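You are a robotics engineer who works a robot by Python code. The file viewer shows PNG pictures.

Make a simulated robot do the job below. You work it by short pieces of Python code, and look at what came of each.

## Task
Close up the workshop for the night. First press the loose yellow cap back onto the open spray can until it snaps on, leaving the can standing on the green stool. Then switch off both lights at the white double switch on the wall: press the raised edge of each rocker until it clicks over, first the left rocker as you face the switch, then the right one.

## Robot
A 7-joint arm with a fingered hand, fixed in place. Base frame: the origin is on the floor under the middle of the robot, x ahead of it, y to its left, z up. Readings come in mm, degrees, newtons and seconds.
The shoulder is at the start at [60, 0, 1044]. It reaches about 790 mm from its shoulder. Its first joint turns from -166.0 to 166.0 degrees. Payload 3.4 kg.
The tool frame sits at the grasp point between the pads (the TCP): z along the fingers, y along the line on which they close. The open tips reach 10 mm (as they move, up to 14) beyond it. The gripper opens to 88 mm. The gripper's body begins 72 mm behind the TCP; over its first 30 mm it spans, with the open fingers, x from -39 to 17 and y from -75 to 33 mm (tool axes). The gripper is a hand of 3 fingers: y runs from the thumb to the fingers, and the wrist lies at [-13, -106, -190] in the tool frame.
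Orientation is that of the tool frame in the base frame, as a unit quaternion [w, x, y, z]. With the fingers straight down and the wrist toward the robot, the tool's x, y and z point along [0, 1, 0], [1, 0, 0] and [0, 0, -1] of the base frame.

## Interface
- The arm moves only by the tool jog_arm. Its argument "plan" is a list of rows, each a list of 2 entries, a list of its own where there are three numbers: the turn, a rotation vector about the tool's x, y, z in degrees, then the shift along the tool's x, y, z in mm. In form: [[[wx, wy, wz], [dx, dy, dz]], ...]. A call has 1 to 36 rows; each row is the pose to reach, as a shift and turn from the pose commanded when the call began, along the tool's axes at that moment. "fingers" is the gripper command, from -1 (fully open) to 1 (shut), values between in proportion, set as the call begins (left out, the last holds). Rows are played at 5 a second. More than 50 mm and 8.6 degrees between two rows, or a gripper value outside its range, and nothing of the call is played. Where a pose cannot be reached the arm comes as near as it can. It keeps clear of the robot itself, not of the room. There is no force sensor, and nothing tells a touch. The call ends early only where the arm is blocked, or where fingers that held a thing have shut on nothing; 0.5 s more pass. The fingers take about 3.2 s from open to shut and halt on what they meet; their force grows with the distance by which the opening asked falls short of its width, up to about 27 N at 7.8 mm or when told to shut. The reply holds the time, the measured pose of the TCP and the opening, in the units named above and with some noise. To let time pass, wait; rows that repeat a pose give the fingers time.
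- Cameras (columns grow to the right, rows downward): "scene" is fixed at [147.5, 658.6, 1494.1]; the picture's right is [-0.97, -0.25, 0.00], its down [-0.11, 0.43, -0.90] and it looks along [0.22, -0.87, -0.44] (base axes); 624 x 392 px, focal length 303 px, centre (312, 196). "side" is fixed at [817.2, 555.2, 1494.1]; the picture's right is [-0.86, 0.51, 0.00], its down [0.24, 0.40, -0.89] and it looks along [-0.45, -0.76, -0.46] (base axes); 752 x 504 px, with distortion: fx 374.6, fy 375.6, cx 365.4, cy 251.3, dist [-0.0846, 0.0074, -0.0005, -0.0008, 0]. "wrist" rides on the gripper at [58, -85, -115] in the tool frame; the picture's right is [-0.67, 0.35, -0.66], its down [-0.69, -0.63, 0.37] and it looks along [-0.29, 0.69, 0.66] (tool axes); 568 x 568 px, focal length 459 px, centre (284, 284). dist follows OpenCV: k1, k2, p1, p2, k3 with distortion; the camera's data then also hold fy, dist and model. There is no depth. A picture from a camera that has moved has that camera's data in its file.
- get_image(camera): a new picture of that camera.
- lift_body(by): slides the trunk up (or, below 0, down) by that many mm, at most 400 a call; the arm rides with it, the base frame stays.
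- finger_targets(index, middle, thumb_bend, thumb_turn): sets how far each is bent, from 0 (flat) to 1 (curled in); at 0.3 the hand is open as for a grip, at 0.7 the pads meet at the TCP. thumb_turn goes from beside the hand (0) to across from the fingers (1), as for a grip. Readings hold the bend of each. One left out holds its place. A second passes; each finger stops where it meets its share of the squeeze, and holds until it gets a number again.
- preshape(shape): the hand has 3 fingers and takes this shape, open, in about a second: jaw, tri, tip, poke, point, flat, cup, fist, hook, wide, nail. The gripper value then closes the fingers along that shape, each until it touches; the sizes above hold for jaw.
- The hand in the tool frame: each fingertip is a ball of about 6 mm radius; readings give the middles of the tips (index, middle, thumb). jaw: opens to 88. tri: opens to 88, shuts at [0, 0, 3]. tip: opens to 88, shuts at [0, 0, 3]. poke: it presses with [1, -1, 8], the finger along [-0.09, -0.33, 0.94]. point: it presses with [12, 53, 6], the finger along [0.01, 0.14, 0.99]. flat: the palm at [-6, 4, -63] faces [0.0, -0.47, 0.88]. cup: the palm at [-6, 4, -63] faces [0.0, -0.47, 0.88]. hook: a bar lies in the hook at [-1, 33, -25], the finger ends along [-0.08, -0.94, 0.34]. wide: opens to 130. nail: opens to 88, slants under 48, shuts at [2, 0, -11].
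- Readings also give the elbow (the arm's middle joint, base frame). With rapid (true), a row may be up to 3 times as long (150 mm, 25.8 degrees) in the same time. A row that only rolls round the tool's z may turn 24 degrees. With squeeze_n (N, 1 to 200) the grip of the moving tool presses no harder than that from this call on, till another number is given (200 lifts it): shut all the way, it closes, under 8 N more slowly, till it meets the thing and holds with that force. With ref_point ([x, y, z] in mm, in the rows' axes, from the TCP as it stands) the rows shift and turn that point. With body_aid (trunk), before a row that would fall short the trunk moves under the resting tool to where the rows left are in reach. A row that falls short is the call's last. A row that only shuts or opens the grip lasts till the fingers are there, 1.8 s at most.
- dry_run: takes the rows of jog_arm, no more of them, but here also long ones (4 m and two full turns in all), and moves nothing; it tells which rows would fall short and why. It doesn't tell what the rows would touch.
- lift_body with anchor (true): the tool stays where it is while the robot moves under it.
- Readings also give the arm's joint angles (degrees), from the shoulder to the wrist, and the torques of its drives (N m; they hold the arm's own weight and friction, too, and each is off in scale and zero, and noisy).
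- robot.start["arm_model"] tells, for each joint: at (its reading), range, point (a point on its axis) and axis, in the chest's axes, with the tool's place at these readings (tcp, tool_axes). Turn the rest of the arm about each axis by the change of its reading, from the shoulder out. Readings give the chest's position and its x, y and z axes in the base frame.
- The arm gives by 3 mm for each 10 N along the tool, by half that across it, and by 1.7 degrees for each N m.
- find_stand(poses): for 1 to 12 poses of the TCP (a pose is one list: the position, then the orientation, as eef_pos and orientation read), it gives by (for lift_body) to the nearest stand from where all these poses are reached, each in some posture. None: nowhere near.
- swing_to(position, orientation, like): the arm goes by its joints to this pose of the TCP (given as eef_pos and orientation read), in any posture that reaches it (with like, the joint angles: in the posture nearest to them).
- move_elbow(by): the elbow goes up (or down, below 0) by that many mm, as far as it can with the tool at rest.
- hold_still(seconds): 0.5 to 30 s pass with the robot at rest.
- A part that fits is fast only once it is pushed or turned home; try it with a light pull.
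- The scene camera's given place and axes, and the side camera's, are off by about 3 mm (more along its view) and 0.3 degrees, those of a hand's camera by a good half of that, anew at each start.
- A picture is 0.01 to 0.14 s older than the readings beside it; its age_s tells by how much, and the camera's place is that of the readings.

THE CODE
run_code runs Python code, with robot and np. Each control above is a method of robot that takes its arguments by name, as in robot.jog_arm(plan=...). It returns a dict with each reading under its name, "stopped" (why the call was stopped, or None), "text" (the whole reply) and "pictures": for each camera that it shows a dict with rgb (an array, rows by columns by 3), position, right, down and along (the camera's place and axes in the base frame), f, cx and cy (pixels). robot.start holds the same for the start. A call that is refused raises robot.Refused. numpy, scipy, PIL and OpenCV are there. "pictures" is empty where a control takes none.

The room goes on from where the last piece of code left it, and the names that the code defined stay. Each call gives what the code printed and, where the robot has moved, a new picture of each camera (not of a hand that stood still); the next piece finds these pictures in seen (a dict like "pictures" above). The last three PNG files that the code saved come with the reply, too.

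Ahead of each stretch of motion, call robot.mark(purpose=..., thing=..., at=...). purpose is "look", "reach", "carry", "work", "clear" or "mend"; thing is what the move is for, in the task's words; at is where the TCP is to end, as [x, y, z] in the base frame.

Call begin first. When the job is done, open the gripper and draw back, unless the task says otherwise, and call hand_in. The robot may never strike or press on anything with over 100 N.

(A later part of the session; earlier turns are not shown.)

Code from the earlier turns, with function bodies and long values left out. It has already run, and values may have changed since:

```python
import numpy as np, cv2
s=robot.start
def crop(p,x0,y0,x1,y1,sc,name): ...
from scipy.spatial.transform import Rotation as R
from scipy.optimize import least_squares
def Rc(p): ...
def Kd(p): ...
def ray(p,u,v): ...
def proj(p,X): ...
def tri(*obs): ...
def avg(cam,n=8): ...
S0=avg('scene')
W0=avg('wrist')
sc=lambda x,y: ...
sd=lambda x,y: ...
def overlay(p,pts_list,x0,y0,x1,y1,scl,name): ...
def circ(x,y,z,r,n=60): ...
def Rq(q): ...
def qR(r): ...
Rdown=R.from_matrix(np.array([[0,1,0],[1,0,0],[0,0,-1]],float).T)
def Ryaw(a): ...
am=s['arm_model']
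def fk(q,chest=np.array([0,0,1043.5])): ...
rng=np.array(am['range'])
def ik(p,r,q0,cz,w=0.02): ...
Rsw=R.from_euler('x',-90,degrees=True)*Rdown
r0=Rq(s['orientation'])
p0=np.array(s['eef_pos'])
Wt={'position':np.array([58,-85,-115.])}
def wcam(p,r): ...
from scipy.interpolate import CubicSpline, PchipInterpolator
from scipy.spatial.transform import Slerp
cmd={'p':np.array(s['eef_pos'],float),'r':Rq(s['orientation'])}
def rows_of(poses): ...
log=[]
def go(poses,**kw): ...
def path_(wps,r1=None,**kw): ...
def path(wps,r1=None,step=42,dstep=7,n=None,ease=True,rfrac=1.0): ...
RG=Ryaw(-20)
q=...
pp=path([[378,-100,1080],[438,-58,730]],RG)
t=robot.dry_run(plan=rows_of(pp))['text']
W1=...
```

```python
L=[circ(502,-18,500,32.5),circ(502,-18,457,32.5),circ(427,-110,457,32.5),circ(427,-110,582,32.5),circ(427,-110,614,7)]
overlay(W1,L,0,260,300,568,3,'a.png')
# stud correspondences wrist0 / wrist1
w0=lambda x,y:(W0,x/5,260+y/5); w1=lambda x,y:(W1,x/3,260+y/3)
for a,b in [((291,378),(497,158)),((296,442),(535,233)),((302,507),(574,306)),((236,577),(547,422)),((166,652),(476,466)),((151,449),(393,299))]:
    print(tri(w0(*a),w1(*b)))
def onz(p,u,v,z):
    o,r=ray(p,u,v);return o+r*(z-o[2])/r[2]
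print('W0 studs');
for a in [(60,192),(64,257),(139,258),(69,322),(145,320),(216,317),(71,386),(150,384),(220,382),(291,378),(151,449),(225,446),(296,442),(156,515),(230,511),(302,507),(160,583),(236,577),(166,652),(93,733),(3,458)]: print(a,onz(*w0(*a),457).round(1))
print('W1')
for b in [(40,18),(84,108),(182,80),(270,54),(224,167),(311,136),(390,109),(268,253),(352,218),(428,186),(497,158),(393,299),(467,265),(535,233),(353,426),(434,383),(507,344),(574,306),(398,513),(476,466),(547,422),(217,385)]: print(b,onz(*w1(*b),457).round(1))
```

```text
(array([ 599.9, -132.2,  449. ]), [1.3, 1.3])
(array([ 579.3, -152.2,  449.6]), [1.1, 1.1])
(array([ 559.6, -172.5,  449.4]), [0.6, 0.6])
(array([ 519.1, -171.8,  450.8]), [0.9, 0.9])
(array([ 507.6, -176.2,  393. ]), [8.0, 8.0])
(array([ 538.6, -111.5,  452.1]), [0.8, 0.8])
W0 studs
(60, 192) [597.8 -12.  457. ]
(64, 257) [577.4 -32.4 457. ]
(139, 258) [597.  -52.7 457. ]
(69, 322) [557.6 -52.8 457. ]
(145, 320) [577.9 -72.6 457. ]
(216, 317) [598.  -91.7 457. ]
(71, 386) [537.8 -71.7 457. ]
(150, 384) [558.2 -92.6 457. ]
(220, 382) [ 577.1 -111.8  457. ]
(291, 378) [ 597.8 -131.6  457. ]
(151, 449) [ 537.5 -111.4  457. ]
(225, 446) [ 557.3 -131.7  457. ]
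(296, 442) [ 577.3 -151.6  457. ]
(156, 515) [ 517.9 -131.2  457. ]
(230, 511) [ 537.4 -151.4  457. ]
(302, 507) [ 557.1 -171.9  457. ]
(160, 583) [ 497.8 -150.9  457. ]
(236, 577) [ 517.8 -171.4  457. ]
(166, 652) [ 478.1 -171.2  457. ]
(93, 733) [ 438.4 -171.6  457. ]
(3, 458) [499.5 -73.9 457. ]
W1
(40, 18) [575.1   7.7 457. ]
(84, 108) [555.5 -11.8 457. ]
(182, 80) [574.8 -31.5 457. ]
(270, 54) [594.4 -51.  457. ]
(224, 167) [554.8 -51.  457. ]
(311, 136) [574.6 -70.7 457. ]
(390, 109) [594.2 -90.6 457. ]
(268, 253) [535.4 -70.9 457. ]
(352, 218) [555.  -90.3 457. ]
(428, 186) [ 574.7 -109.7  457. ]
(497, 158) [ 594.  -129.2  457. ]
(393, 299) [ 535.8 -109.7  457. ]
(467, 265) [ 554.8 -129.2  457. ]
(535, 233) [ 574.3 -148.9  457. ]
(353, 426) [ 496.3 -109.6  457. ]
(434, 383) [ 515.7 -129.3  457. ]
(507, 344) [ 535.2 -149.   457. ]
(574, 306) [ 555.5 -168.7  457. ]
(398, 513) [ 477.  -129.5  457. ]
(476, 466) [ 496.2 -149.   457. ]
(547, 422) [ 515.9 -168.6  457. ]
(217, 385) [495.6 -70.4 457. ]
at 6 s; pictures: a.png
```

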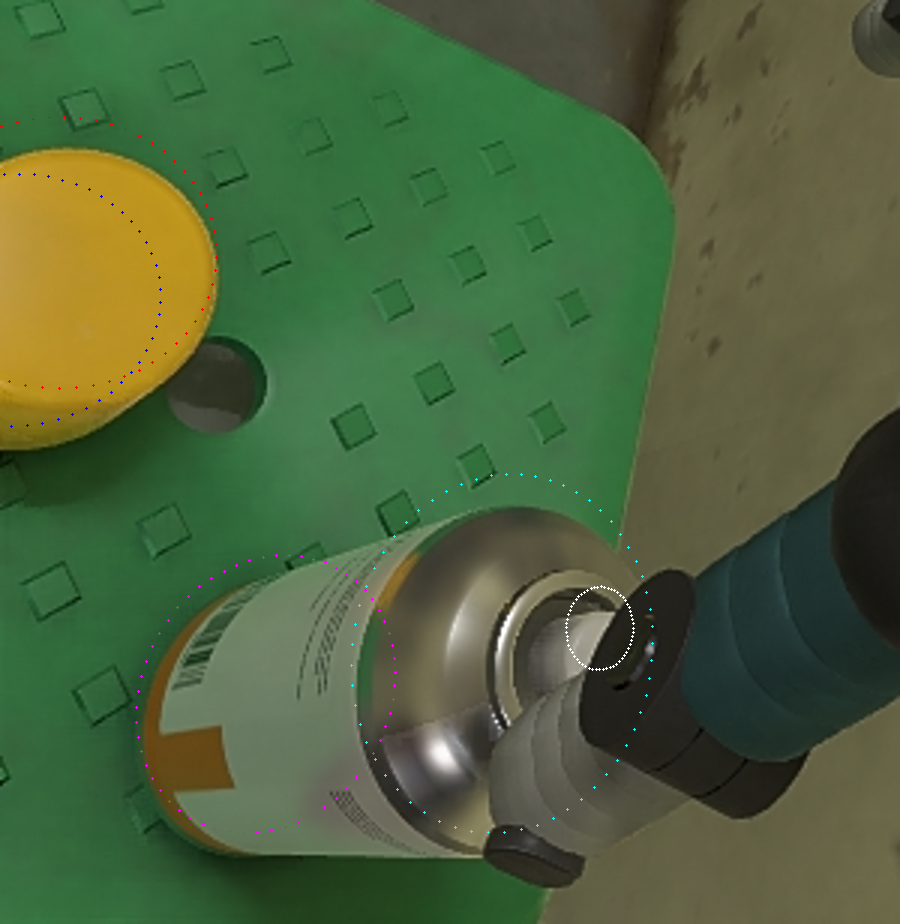

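```python
def cres(obs,x,y,z,r):
    return np.array([np.linalg.norm(onz(*o,z)[:2]-[x,y])-r for o in obs])
def sres(obs,x,y,r):
    out=[]
    for ob in obs:
        o,d=ray(*ob);d2=d[:2]/np.linalg.norm(d[:2]);v=np.array([x,y])-o[:2]
        out.append(abs(d2[0]*v[1]-d2[1]*v[0])-r)
    return np.array(out)
can_bot=[w1(*a) for a in [(143,740),(150,690),(175,640),(215,603),(152,792),(180,830),(215,850)]]
can_sh=[w1(*a) for a in [(358,690),(366,625),(392,570),(440,527),(366,748),(395,802),(440,840),(520,506),(575,520)]]
can_side=[w1(*a) for a in [(300,568),(400,535),(300,856),(420,857)]]
f=lambda v:np.r_[cres(can_bot,v[0],v[1],450.5,v[2]),cres(can_sh,v[0],v[1],v[3],v[2]),sres(can_side,v[0],v[1],v[2])]
o=least_squares(f,[425,-113,32,580]);print('can',o.x.round(1),o.fun.round(1));can=o.x
cap_top=[w1(*a) for a in [(10,158),(70,149),(130,162),(185,202),(212,250),(216,290),(200,340)]]
cap_bot=[w1(*a) for a in [(10,449),(40,448),(70,441)]]
cap_side=[w1(*a) for a in [(140,400),(110,421)]]
for zt in [490,493,496,500]:
    f=lambda v:np.r_[cres(cap_top,v[0],v[1],zt,v[2]),cres(cap_bot,v[0],v[1],450,v[2]),sres(cap_side,*v)]
    o=least_squares(f,[500,-20,32]);print('cap',zt,o.x.round(1),o.fun.round(1))
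```

```text
can [ 423.1 -114.6   32.3  576.7] [-0.3 -0.2 -0.1 -0.3  0.3  0.4  0.5 -0.1  0.5  0.8  0.2 -0.3 -0.7 -0.8
 -0.4 -0.   0.   0.1  0.4  0. ]
cap 490 [498.8 -22.6  32.6] [-0.   0.1  0.  -0.1  0.1  0.  -0.2 -0.2 -0.   0.1  0.   0.3]
cap 493 [498.  -22.4  32.1] [ 0.1  0.1 -0.  -0.2 -0.  -0.  -0.2 -0.5 -0.1  0.1  0.2  0.5]
cap 496 [497.2 -22.1  31.7] [ 0.3  0.1 -0.1 -0.4 -0.1 -0.  -0.1 -0.7 -0.3  0.1  0.4  0.7]
cap 500 [496.1 -21.8  31.1] [ 0.4  0.2 -0.2 -0.5 -0.2 -0.1 -0.  -1.  -0.4  0.2  0.7  0.9]
at 6 s; pictures: none, as the robot has not moved
```

```python
crop(S0,320,40,410,120,10,'c.png')
robot.mark(purpose='reach',thing='yellow cap',at=[499,-22,478])
o=go(path([[484,-30,620],[499.2,-21.4,535]],RG,step=36))
W2=avg('wrist',4);crop(W2,60,260,360,568,3,'a.png')
D2=avg('side',4);crop(D2,285,380,425,504,7,'b.png')
```

```text
time_s: 8.0
eef_pos: [497.9, -21.7, 535.2]
orientation: [0.0, 0.818, 0.575, 0.0]
finger_gap: 87.6
shape: jaw
bend: [0.3, 0.3, 0.3, 0.97]
fingertips: [[4.6, 48.5, 2.5], [-9.0, 49.8, 3.5], [0.3, -50.8, 1.3]]
joint angles: [-31.6, 94.6, -30.6, 87.2, 2.1, -23.1, 57.8]
joint torques: [-0.22, -13.66, -3.1, -0.93, 0.35, -0.48, -0.01]
elbow: [289.0, 118.5, 995.2]
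joints allow a turn about the tool's z of: [90.0, -110.0]
trunk travel left (down, up): [-517.0, 73.0]
chest position: [0.4, 1.0, 1043.7]
chest axes: [[1.0, 0.0, 0.0], [0.0, 1.0, -0.0007], [0.0, 0.0007, 1.0]]
cmd [499.2 -21.4 535. ] err [-1.3 -0.3  0.2] [-0.   -0.    0.21] stopped None
at 8 s; pictures: scene, wrist, side, c.png, a.png, b.png
```

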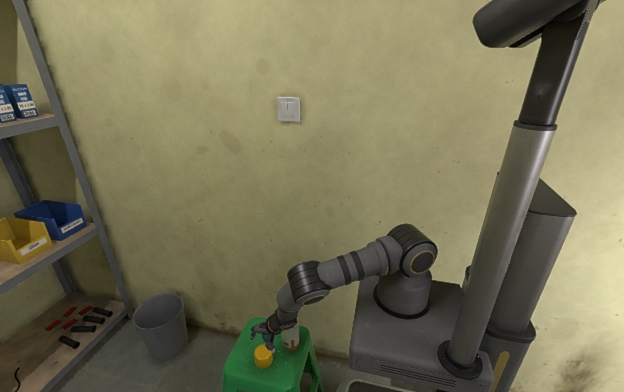

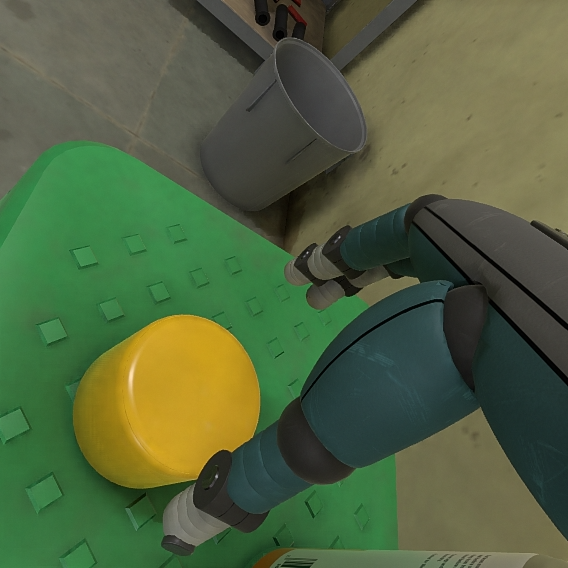

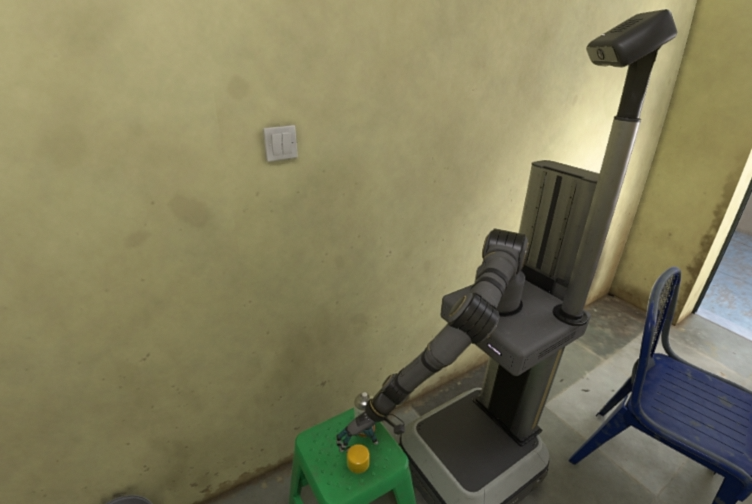

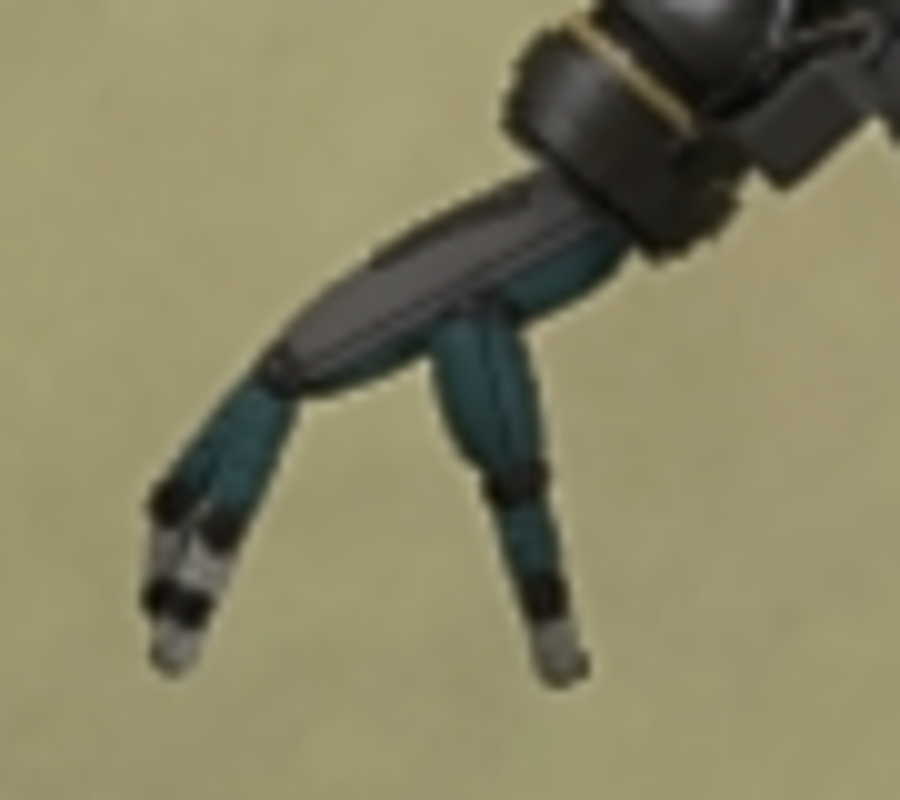

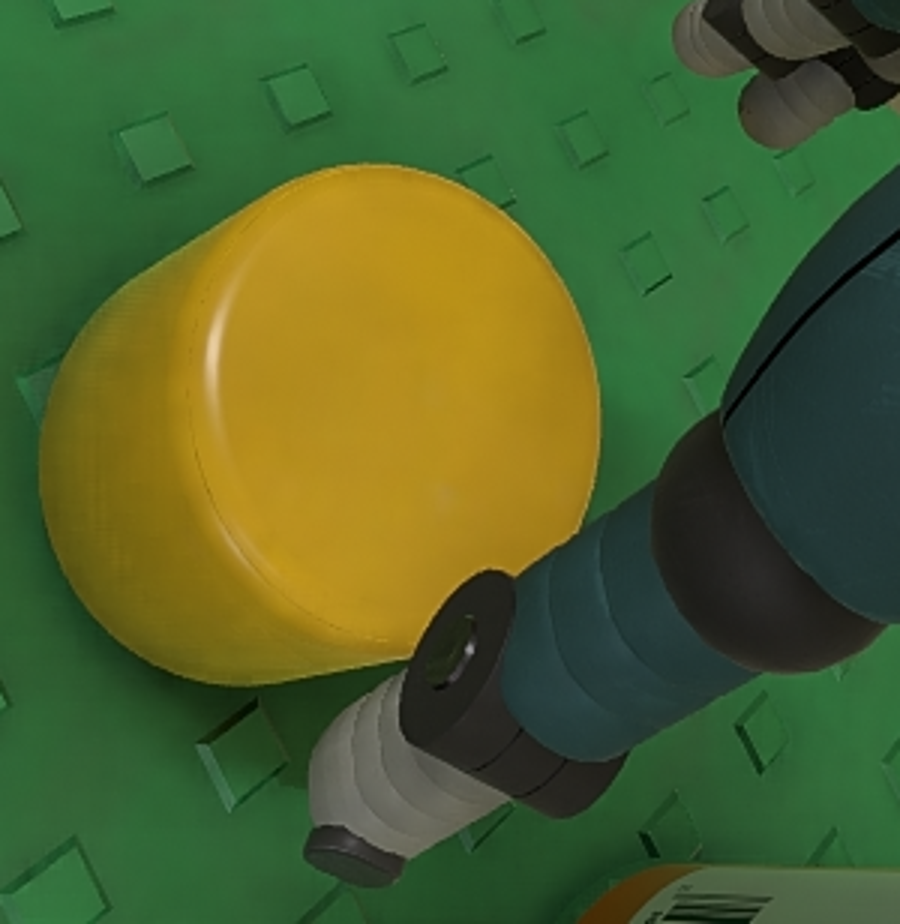

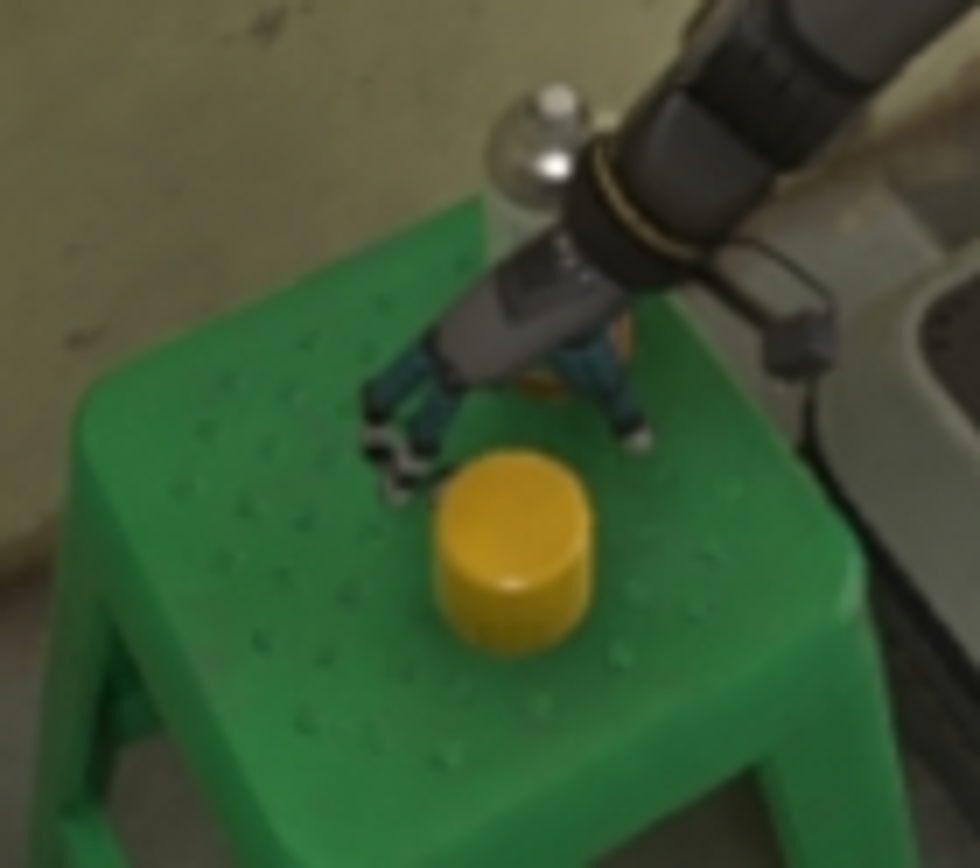

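```python
from scipy.spatial import ConvexHull
def handmask(p):
    return None
def cap_edge(p,excl=None,up=3):
    im=np.asarray(p['rgb']).astype(np.float32)
    im=cv2.resize(im,None,fx=up,fy=up,interpolation=cv2.INTER_LINEAR)
    r,g,b=im[...,0],im[...,1],im[...,2]
    m=((r>g*1.05)&(b<0.5*r)&(g>0.55*r)&(r>50)).astype(np.uint8)
    m=cv2.morphologyEx(m,cv2.MORPH_OPEN,np.ones((7,7),np.uint8))
    cs,_=cv2.findContours(m,cv2.RETR_EXTERNAL,cv2.CHAIN_APPROX_NONE)
    c=max(cs,key=cv2.contourArea)
    h=cv2.convexHull(c)
    c=c[::9,0].astype(float)
    keep=np.array([cv2.pointPolygonTest(h,(x,y),True)<2.5 for x,y in c])
    c=(c[keep]+.5)/up
    return c[(c.min(1)>2)&(c.max(1)<566)]
def cap_model(r,h,f=3):
    return np.vstack([circ(0,0,0,r,120)]+[circ(0,0,h-f+f*np.sin(a),r-f+f*np.cos(a),120) for a in np.radians([0,30,60,90])])
def hull_res(p,X,E):
    H=ConvexHull(proj(p,X));return (E@H.equations[:,:2].T+H.equations[:,2]).max(1)
E1=cap_edge(W1);E2=cap_edge(W2)
f=lambda v:np.r_[hull_res(W1,cap_model(v[3],v[4])+v[:3],E1),hull_res(W2,cap_model(v[3],v[4])+v[:3],E2)]
o=least_squares(f,[499,-22,450,32.5,41],loss='soft_l1');print(o.x.round(2),o.fun.std(),len(E1),len(E2))
for z in [449,450,451]:
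    f=lambda v:hull_res(W2,cap_model(v[2],v[3])+[v[0],v[1],z],E2)
    o=least_squares(f,[499,-22,32.5,41],loss='soft_l1');print(z,o.x.round(2),o.fun.std())
w2=lambda x,y:(W2,60+x/3,260+y/3)
for a in [(152,147),(297,95),(417,54),(582,140),(668,98),(724,213),(646,263)]: print(onz(*w2(*a),450).round(1))
for a,b in [((152,147),(84,108)),((297,95),(182,80)),((417,54),(270,54)),((582,140),(311,136)),((668,98),(390,109)),((646,263),(352,218)),((724,213),(428,186))]: print(tri(w2(*a),w1(*b)))
o=log[-1];tp=Rq(o['orientation']).apply(o['fingertips'])+o['eef_pos'];print(proj(W2,tp),(proj(W2,tp)-[60,260])*3)
```

```text
[501.31 -23.63 447.7   31.92  45.06] 1.5893569907211518 62 144
449 [501.1  -23.06  31.8   44.72] 1.5795527023397213
450 [500.8  -22.64  31.64  44.51] 1.5795478725342231
451 [500.49 -22.22  31.48  44.3 ] 1.5795084864573306
[540.4   8.3 450. ]
[560.3 -11.7 450. ]
[579.5 -31.5 450. ]
[579.4 -71.  450. ]
[599.7 -91.4 450. ]
[ 579.5 -110.2  450. ]
[559.9 -90.9 450. ]
(array([614.2, -26.2, 316.8]), [5.7, 5.7])
(array([627.7, -48.8, 345.8]), [3.9, 3.9])
(array([642.6, -70. , 365.2]), [3.3, 3.3])
(array([580.2, -72.7, 447.6]), [0.8, 0.8])
(array([600. , -92.8, 448.3]), [1.0, 1.0])
(array([560.5, -93. , 447.3]), [0.9, 0.9])
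(array([ 580.8, -113.1,  446.8]), [0.9, 0.9])
[[295.90979411 273.77960037]
 [317.05893901 295.43308014]
 [181.05727581 525.00938179]] [[707.72938232  41.33880112]
 [771.17681703 106.29924041]
 [363.17182743 795.02814538]]
at 8 s; pictures: none, as the robot has not moved
```

```python
f=lambda v:hull_res(W2,cap_model(v[2],v[3])+[v[0],v[1],448],E2)
o=least_squares(f,[499,-22,32.5,41],loss='soft_l1');v=o.x;print(v);print(np.c_[E2,o.fun].round(1)[::3].tolist())
overlay(W2,[cap_model(v[2],v[3])+[v[0],v[1],448]],60,260,360,568,3,'a.png')
```

```text
[501.41390604 -23.47830829  31.95415573  44.93619346]
[[180.2, 315.2, 0.6], [171.2, 316.5, 0.5], [162.2, 318.8, 0.7], [153.2, 322.8, 0.9], [144.2, 328.2, 1.2], [135.2, 334.8, 0.6], [126.2, 342.2, -0.6], [117.2, 349.2, -1.5], [108.5, 357.2, -3.4], [100.2, 364.8, -4.1], [93.5, 373.5, -4.7], [86.2, 385.2, -4.3], [77.2, 406.8, -1.3], [75.5, 415.2, -0.1], [75.5, 424.2, 0.4], [77.2, 433.2, 0.3], [79.5, 442.2, 0.6], [84.2, 451.2, 0.1], [89.2, 459.2, 0.1], [95.5, 467.5, 0.6], [103.5, 474.2, 0.3], [129.2, 485.2, -0.1], [138.2, 485.2, -1.2], [147.2, 485.5, -0.6], [156.2, 484.8, 0.1], [165.2, 483.5, 0.2], [174.2, 482.2, 0.3], [183.2, 480.8, 0.4], [192.2, 479.8, 0.8], [235.2, 450.5, -7.5], [247.2, 442.2, -2.5], [253.8, 434.5, 0.2], [256.5, 425.5, -0.2], [258.5, 416.5, -0.2], [259.5, 407.5, -0.2], [259.8, 398.5, 0.0], [258.8, 389.5, -0.2], [257.5, 380.5, 0.1], [254.8, 371.5, -0.0], [251.5, 362.5, 0.2], [246.5, 353.5, -0.0], [240.5, 344.5, 0.1], [232.5, 335.5, 0.2], [223.8, 328.5, 0.0], [214.8, 322.8, 0.2], [205.8, 319.2, -0.0], [196.8, 316.5, 0.2], [187.8, 315.2, 0.5]]
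at 8 s; pictures: a.png
```

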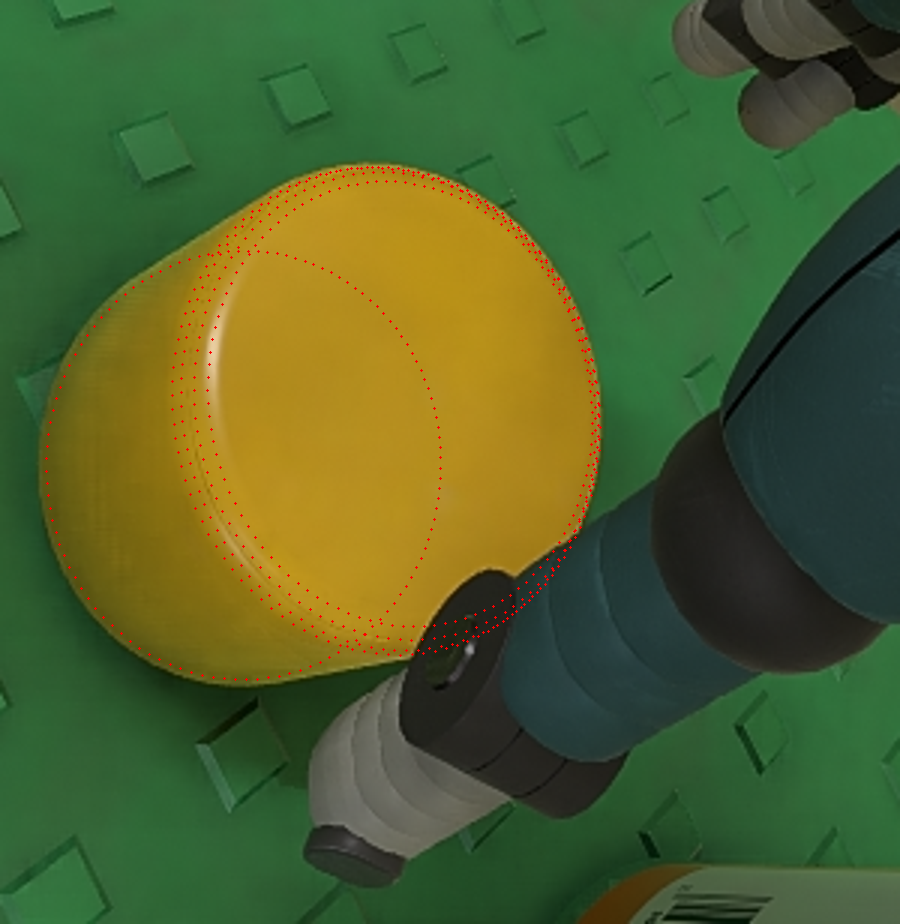

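```python
def cap_edge(p,up=3,k=0.85):
    im=np.asarray(p['rgb']).astype(np.float32)
    im=cv2.resize(im,None,fx=up,fy=up,interpolation=cv2.INTER_LINEAR)
    r,g,b=im[...,0],im[...,1],im[...,2]
    m=((r>g*k)&(b<0.42*r)&(g>0.55*r)&(r>45)).astype(np.uint8)
    m=cv2.morphologyEx(m,cv2.MORPH_OPEN,np.ones((7,7),np.uint8))
    cs,_=cv2.findContours(m,cv2.RETR_EXTERNAL,cv2.CHAIN_APPROX_NONE)
    c=max(cs,key=cv2.contourArea)
    h=cv2.convexHull(c)
    c=c[::9,0].astype(float)
    keep=np.array([cv2.pointPolygonTest(h,(x,y),True)<2.5 for x,y in c])
    c=(c[keep]+.5)/up
    return c[(c.min(1)>2)&(c.max(1)<566)]
E1=cap_edge(W1);E2=cap_edge(W2)
f=lambda v:np.r_[hull_res(W1,cap_model(v[3],v[4],v[5])+v[:3],E1),hull_res(W2,cap_model(v[3],v[4],v[5])+v[:3],E2)]
o=least_squares(f,[499,-22,450,32.5,43,3],loss='cauchy',f_scale=.5);print(o.x.round(2),np.median(abs(o.fun)),len(E1),len(E2))
capfit=o.x
robot.mark(purpose='reach',thing='yellow cap',at=[501,-22,480])
tgt=np.array([502.0,-22.0,480])
o=go(path([tgt],n=4))
W3=avg('wrist',4)
E3=cap_edge(W3)
f=lambda v:np.r_[hull_res(W1,cap_model(v[3],v[4],v[5])+v[:3],E1),hull_res(W2,cap_model(v[3],v[4],v[5])+v[:3],E2),hull_res(W3,cap_model(v[3],v[4],v[5])+v[:3],E3)]
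oo=least_squares(f,capfit,loss='cauchy',f_scale=.5);print(oo.x.round(2),np.median(abs(oo.fun)));capfit=oo.x
rel=Rq(o['orientation']).inv().apply(capfit[:3]-o['eef_pos']);print('cap bottom in tool',rel)
if np.linalg.norm(rel[:2]-[-1,-.5])<2:
    robot.mark(purpose='reach',thing='yellow cap',at=[501,-22,480])
    o=go([(cmd['p'],cmd['r'])],fingers=1,squeeze_n=24)
    W4=avg('wrist',4);crop(W4,130,220,430,520,3,'a.png')
```

```text
[500.36 -22.25 450.78  32.05  44.45   3.71] 0.3327534569429744 59 164
time_s: 9.2
eef_pos: [500.0, -24.8, 480.6]
orientation: [0.0, 0.818, 0.575, 0.001]
finger_gap: 87.6
shape: jaw
bend: [0.3, 0.3, 0.3, 0.97]
fingertips: [[4.6, 48.5, 2.5], [-9.0, 49.8, 3.5], [0.3, -50.8, 1.3]]
joint angles: [-29.8, 107.0, -31.6, 72.0, 8.4, -19.6, 56.4]
joint torques: [-0.1, -13.4, -2.82, -0.91, 0.33, -0.48, 0.02]
elbow: [282.0, 102.0, 937.1]
joints allow a turn about the tool's z of: [60.0, -80.0]
trunk travel left (down, up): [-517.0, 73.0]
chest position: [0.4, 0.9, 1043.7]
chest axes: [[1.0, 0.0, 0.0001], [0.0, 1.0, -0.0007], [-0.0001, 0.0007, 1.0]]
cmd [502. -22. 480.] err [-2.  -2.8  0.6] [ 0.07 -0.09  0.21] stopped None
[502.54 -25.5  441.52  32.81  48.57   4.13] 0.5926482545019098
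cap bottom in tool [ 0.13918789  2.5834728  39.07933661]
at 9 s; pictures: scene, wrist, side
```

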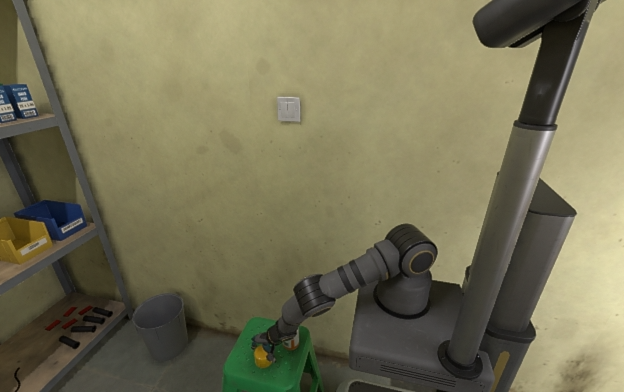

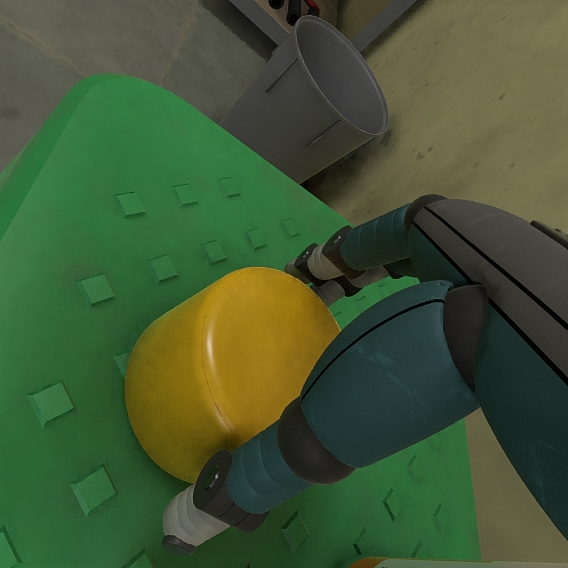

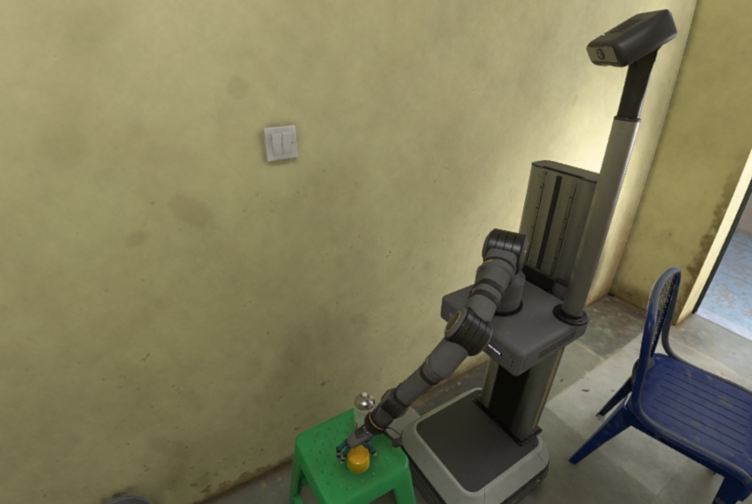

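```python
for i in range(4):
    p=robot.get_image(camera='wrist')['pictures']['wrist'];print(p['position'],p['along'])
print(wcam(np.array(log[-1]['eef_pos']),Rq(log[-1]['orientation']))['position'])
for W,E in [(W1,E1),(W2,E2),(W3,E3)]:
    f=lambda v:hull_res(W,cap_model(32.1,v[3],3.7)+v[:3],E)
    oo=least_squares(f,[500,-22,450,44],loss='cauchy',f_scale=.5);print(oo.x.round(2),np.median(abs(oo.fun)))
for a in [(131,204),(185,194),(230,187),(96,289),(164,267),(215,251),(257,237),(291,227),(51,403),(94,490)]: print(onz(W3,*a,450).round(1))
print()
for a in [(84,256),(135,244),(177,233),(52,331),(111,309),(159,292),(199,278),(233,265),(44,493)]: print(onz(W2,*a,450).round(1))
```

```text
[439.9  59.8 594.7] [ 0.5562 -0.5041 -0.6607]
[439.9  59.8 594.7] [ 0.5562 -0.5041 -0.6607]
[439.9  59.8 594.7] [ 0.5562 -0.5041 -0.6607]
[439.9  59.8 594.7] [ 0.5562 -0.5041 -0.6607]
[439.47011153  58.42165541 595.59690723]
[497.04 -21.9  454.65  44.52] 0.17105875948645632
[500.53 -22.41 450.27  44.66] 0.2676114615402252
[499.37 -22.39 448.97  45.  ] 0.20028211582517486
[558.2  28.  450. ]
[577.9   8.7 450. ]
[597.4 -11.4 450. ]
[518.4  28.5 450. ]
[539.    8.1 450. ]
[558.4 -11.4 450. ]
[578.7 -31.1 450. ]
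[597.7 -50.7 450. ]
[478.6  28.5 450. ]
[458.9   8.7 450. ]

[560.2  28.3 450. ]
[579.9   7.9 450. ]
[599.9 -11.8 450. ]
[520.2  28.1 450. ]
[540.5   8.2 450. ]
[560.1 -11.7 450. ]
[579.5 -31.5 450. ]
[599.6 -51.2 450. ]
[460.3   8.3 450. ]
at 9 s; pictures: none, as the robot has not moved
```

```python
robot.mark(purpose='reach',thing='yellow cap',at=[500,-22,480])
o=go([(cmd['p']+RG.apply([1.6,-1.0,0]),cmd['r'])]*1+[(cmd['p']+RG.apply([1.6,-1.0,0]),cmd['r'])]*4,fingers=1,squeeze_n=24)
W4=avg('wrist',4);crop(W4,100,220,400,520,3,'a.png')
def toolcam(W):
    c=dict(Wt);c.update(f=458.8,cx=284,cy=284,rgb=W['rgb']);return c
def cap_in_tool(W,name=None,E=None,x0=[0,0,30,0,0]):
    c=toolcam(W)
    if E is None:E=cap_edge(W)
    M=cap_model(32.1,44.7,3.7)*[1,1,-1]
    X=lambda v:R.from_rotvec(np.radians([v[3],v[4],0])).apply(M)+v[:3]
    oo=least_squares(lambda v:hull_res(c,X(v),E),x0,loss='soft_l1',f_scale=.5)
    oo=least_squares(lambda v:hull_res(c,X(v),E),oo.x,loss='cauchy',f_scale=.5)
    print('cap rim centre in tool, tilt',oo.x.round(2),np.median(abs(oo.fun)).round(2),len(E))
    if name: overlay(c,[X(oo.x)],100,220,400,520,3,name)
    return oo.x
cap_in_tool(W3);c4=cap_in_tool(W4,'a.png')
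```

```text
time_s: 10.7
eef_pos: [498.6, -21.9, 479.1]
orientation: [0.0, 0.818, 0.575, 0.001]
finger_gap: 57.5
shape: jaw
bend: [0.42, 0.43, 0.45, 0.99]
fingertips: [[6.2, 36.3, 2.8], [-9.2, 36.2, 3.5], [0.1, -34.6, 2.3]]
joint angles: [-30.1, 107.1, -31.6, 72.0, 8.7, -19.5, 56.3]
joint torques: [0.08, -13.95, -2.8, -0.68, 0.21, -0.39, 0.01]
elbow: [276.1, 104.5, 936.6]
joints allow a turn about the tool's z of: [60.0, -80.0]
trunk travel left (down, up): [-517.0, 73.0]
chest position: [0.4, 0.9, 1043.7]
chest axes: [[1.0, 0.0, 0.0001], [0.0, 1.0, -0.0007], [-0.0001, 0.0007, 1.0]]
cmd [501.6 -20.2 480. ] err [-3.  -1.7 -0.9] [ 0.07 -0.09  0.21] stopped None
cap rim centre in tool, tilt [ 0.81 -1.21 30.12  0.13  0.13] 0.18 146
cap rim centre in tool, tilt [-0.2   1.03 29.28  0.23  0.56] 0.18 136
at 11 s; pictures: scene, wrist, side, a.png
```

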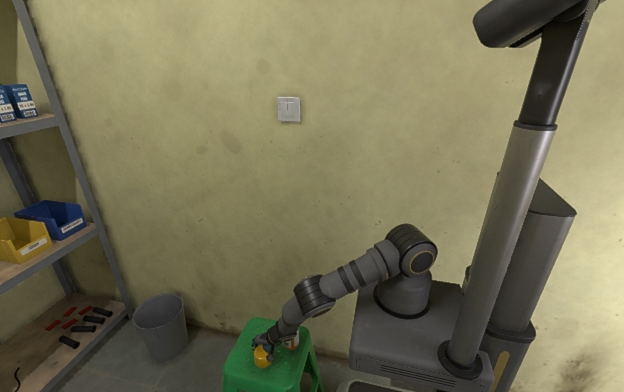

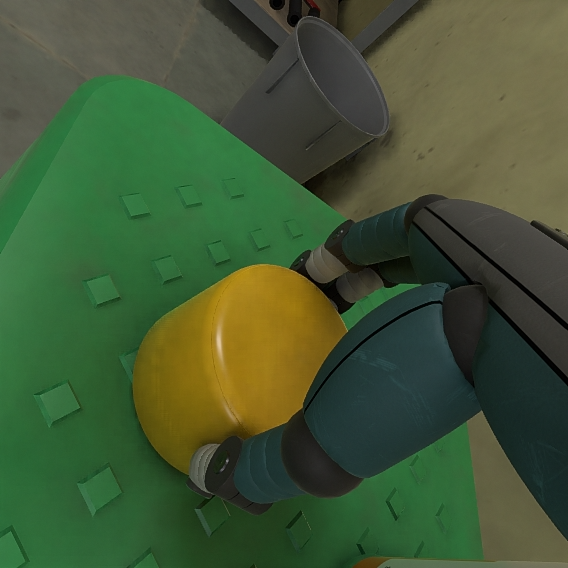

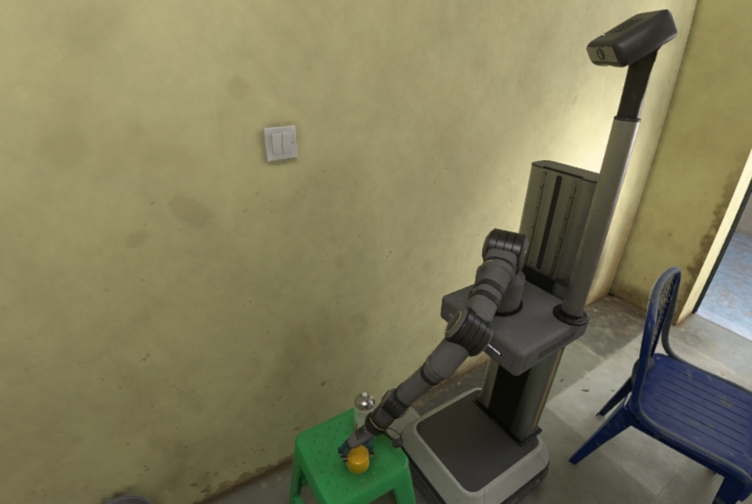

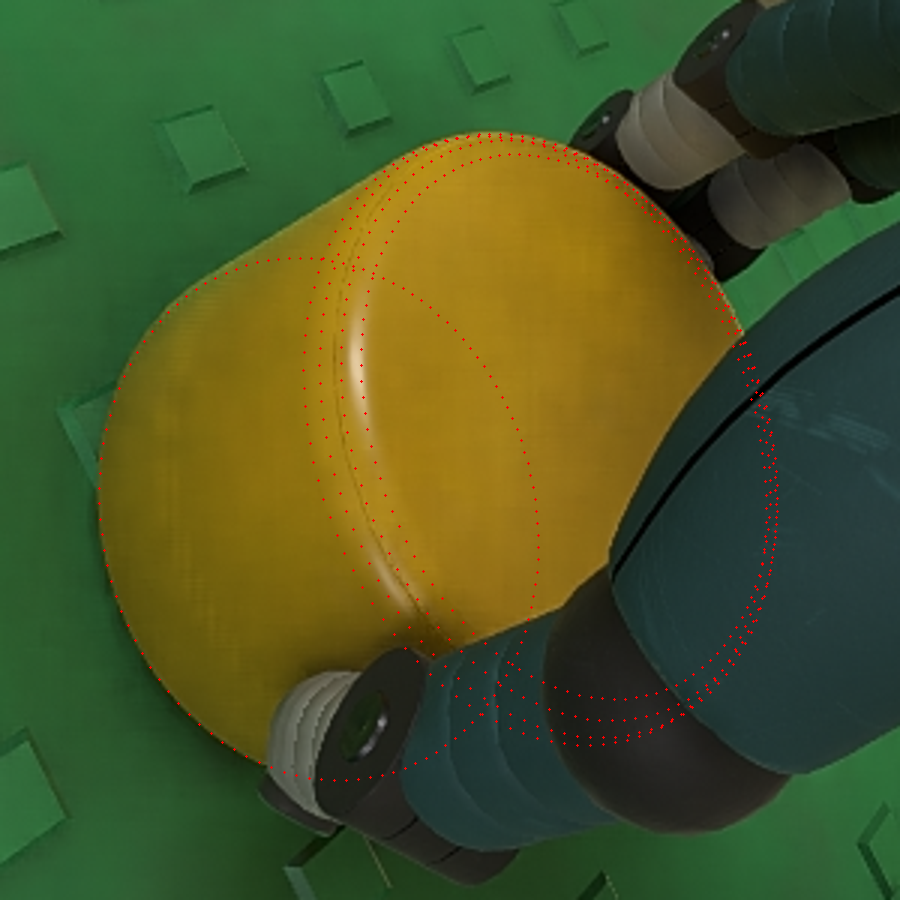

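```python
pp=path([[500.5,-21.5,530],[492,-32,615],[462,-67,663],[424.6,-112.6,662]],step=30)
for p,r in pp: print(p.round(),round(np.linalg.norm(p[:2]-[424,-113])))
robot.mark(purpose='carry',thing='yellow cap',at=[423,-114,605])
o=go(pp)
W5=avg('wrist',4);c5=cap_in_tool(W5,'a.png');crop(W5,0,268,300,568,3,'b.png')
D5=avg('side',4);crop(D5,305,350,425,470,8,'c.png')
```

```text
[501. -20. 486.] 121
[501. -21. 503.] 120
[501. -21. 530.] 119
[500. -22. 557.] 118
[498. -25. 585.] 115
[493. -31. 611.] 107
[484. -41. 635.] 94
[472. -55. 655.] 75
[456. -74. 665.] 50
[439. -95. 666.] 23
[ 428. -108.  663.] 6
[ 425. -113.  662.] 1
time_s: 13.6
eef_pos: [423.6, -115.4, 660.6]
orientation: [0.0, 0.818, 0.575, 0.001]
finger_gap: 55.3
shape: jaw
bend: [0.43, 0.43, 0.48, 1.0]
fingertips: [[5.3, 36.3, 2.7], [-9.3, 34.8, 3.0], [-1.0, -34.9, 2.8]]
joint angles: [-23.9, 69.6, -37.0, 122.9, -18.4, -42.0, 56.3]
joint torques: [0.29, -12.38, -3.13, -0.3, 0.3, -0.33, 0.02]
elbow: [299.4, 82.5, 1110.7]
joints allow a turn about the tool's z of: [200.0, -300.0]
trunk travel left (down, up): [-517.0, 73.0]
chest position: [-0.6, -0.5, 1041.9]
chest axes: [[1.0, 0.0, 0.0001], [0.0, 1.0, -0.0005], [-0.0001, 0.0005, 1.0]]
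cmd [ 424.6 -112.6  662. ] err [-1.  -2.8 -1.4] [ 0.07 -0.09  0.21] stopped None
cap rim centre in tool, tilt [-1.02  1.26 29.65 -0.54 -0.71] 0.29 123
at 14 s; pictures: scene, wrist, side, a.png, b.png, c.png
```

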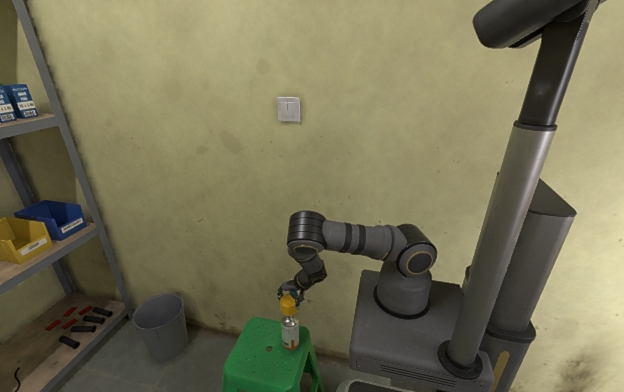

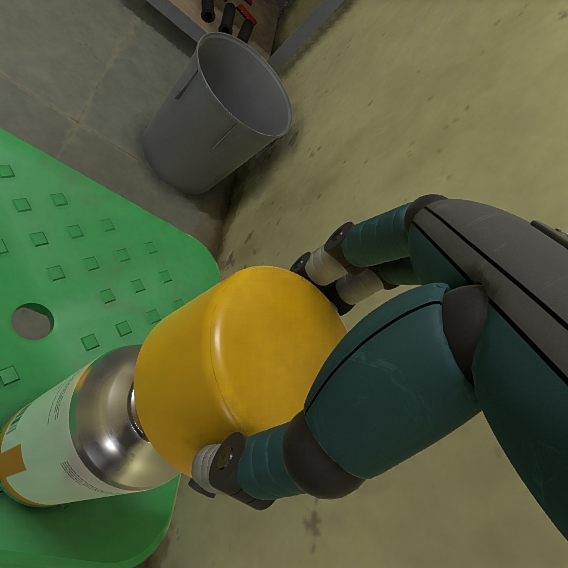

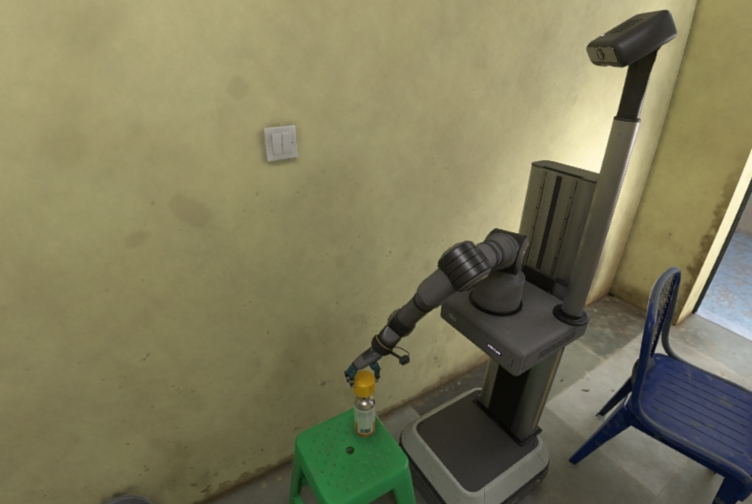

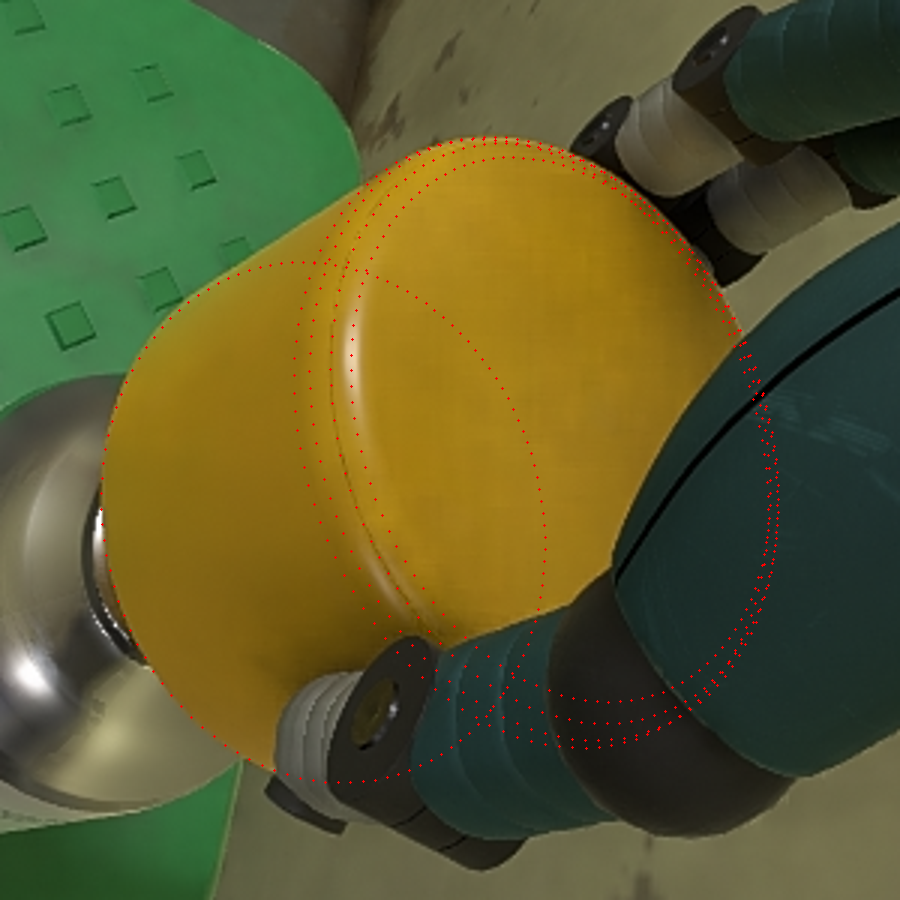

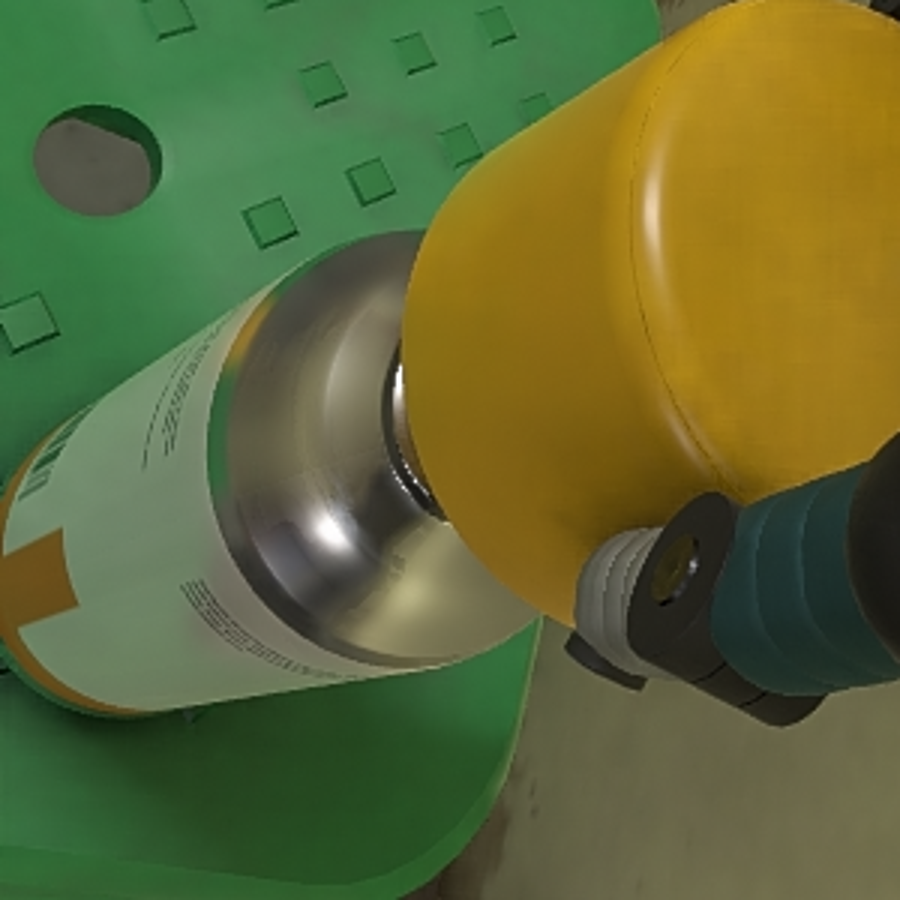

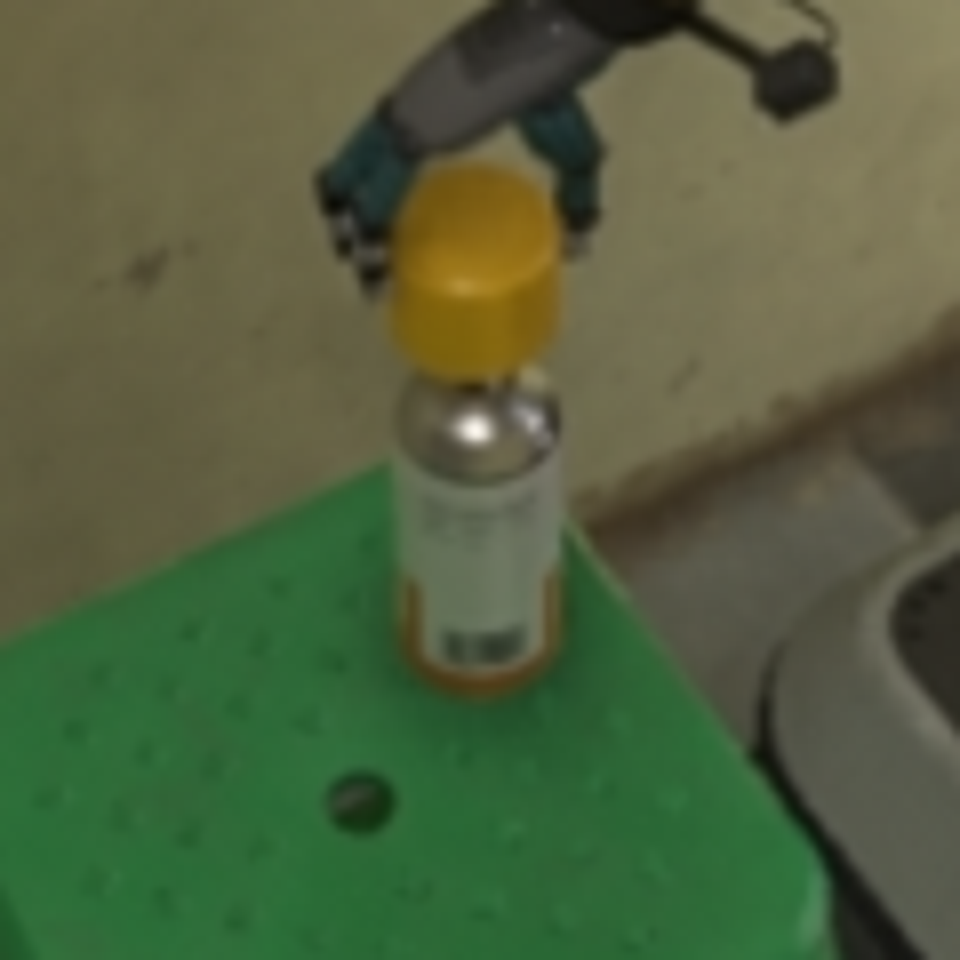

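```python
rm=Rq(log[-1]['orientation'])
tcp5=W5['position']-rm.apply(Wt['position']);print('tcp by cam',tcp5)
w5=lambda x,y:(W5,x/3,268+y/3)
can_bot=[w5(*a) for a in [(3,497),(25,460),(60,425),(5,647),(35,682),(80,707),(130,715)]]
can_sh=[w5(*a) for a in [(207,460),(212,395),(235,335),(275,283),(330,246),(400,230),(216,525),(250,585),(300,635),(360,661),(420,668)]]
can_side=[w5(*a) for a in [(130,378),(200,332),(260,293),(220,700),(330,683)]]
for zb in [449,450.5,452]:
    f=lambda v:np.r_[cres(can_bot,v[0],v[1],zb,v[2]),cres(can_sh,v[0],v[1],v[3],v[2]),sres(can_side,v[0],v[1],v[2])]
    oo=least_squares(f,[425,-113,32,580]);print('can',zb,oo.x.round(2),oo.fun.round(1))
    if zb==450.5: can5=oo.x
print('cap rim',tcp5+rm.apply(c5[:3]))
for a in [(270,222),(371,182),(460,143),(323,84),(414,53),(495,25),(28,322),(98,160)]: print(onz(*w5(*a),450).round(1))
v=can5
overlay(W5,[circ(v[0],v[1],450.5,v[2],120),circ(v[0],v[1],v[3],v[2],120),circ(v[0],v[1],596,16,90)],0,268,300,568,3,'b.png')
S5=avg('scene',6);crop(S5,260,280,320,355,12,'a.png')
```

```text
tcp by cam [ 423.52988847 -115.52165541  661.30309277]
can 449 [ 424.01 -114.57   32.31  575.59] [-0.3 -0.   0.2 -0.1  0.1  0.3  0.4 -0.1  0.1  0.1  0.2  0.1 -0.2  0.2
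 -0.2 -0.1 -0.3 -0.1  0.2 -0.  -0.2 -0.1 -0.1]
can 450.5 [ 423.73 -114.19   32.16  576.51] [-0.3 -0.   0.2 -0.1  0.1  0.3  0.4 -0.1  0.1  0.1  0.2  0.1 -0.2  0.2
 -0.2 -0.1 -0.3 -0.1  0.2 -0.  -0.2 -0.1 -0.1]
can 452 [ 423.45 -113.81   32.02  577.43] [-0.3 -0.   0.2 -0.1  0.1  0.3  0.4 -0.1  0.1  0.1  0.2  0.1 -0.2  0.2
 -0.2 -0.1 -0.3 -0.1  0.1 -0.  -0.2 -0.1 -0.1]
cap rim [ 424.41791984 -116.87018369  631.64863857]
[ 498.9 -112.5  450. ]
[ 518.5 -132.5  450. ]
[ 539.  -152.2  450. ]
[ 538.6 -112.9  450. ]
[ 558.4 -132.6  450. ]
[ 578.3 -152.2  450. ]
[459.4 -73.2 450. ]
[498.2 -72.3 450. ]
at 14 s; pictures: b.png, a.png
```

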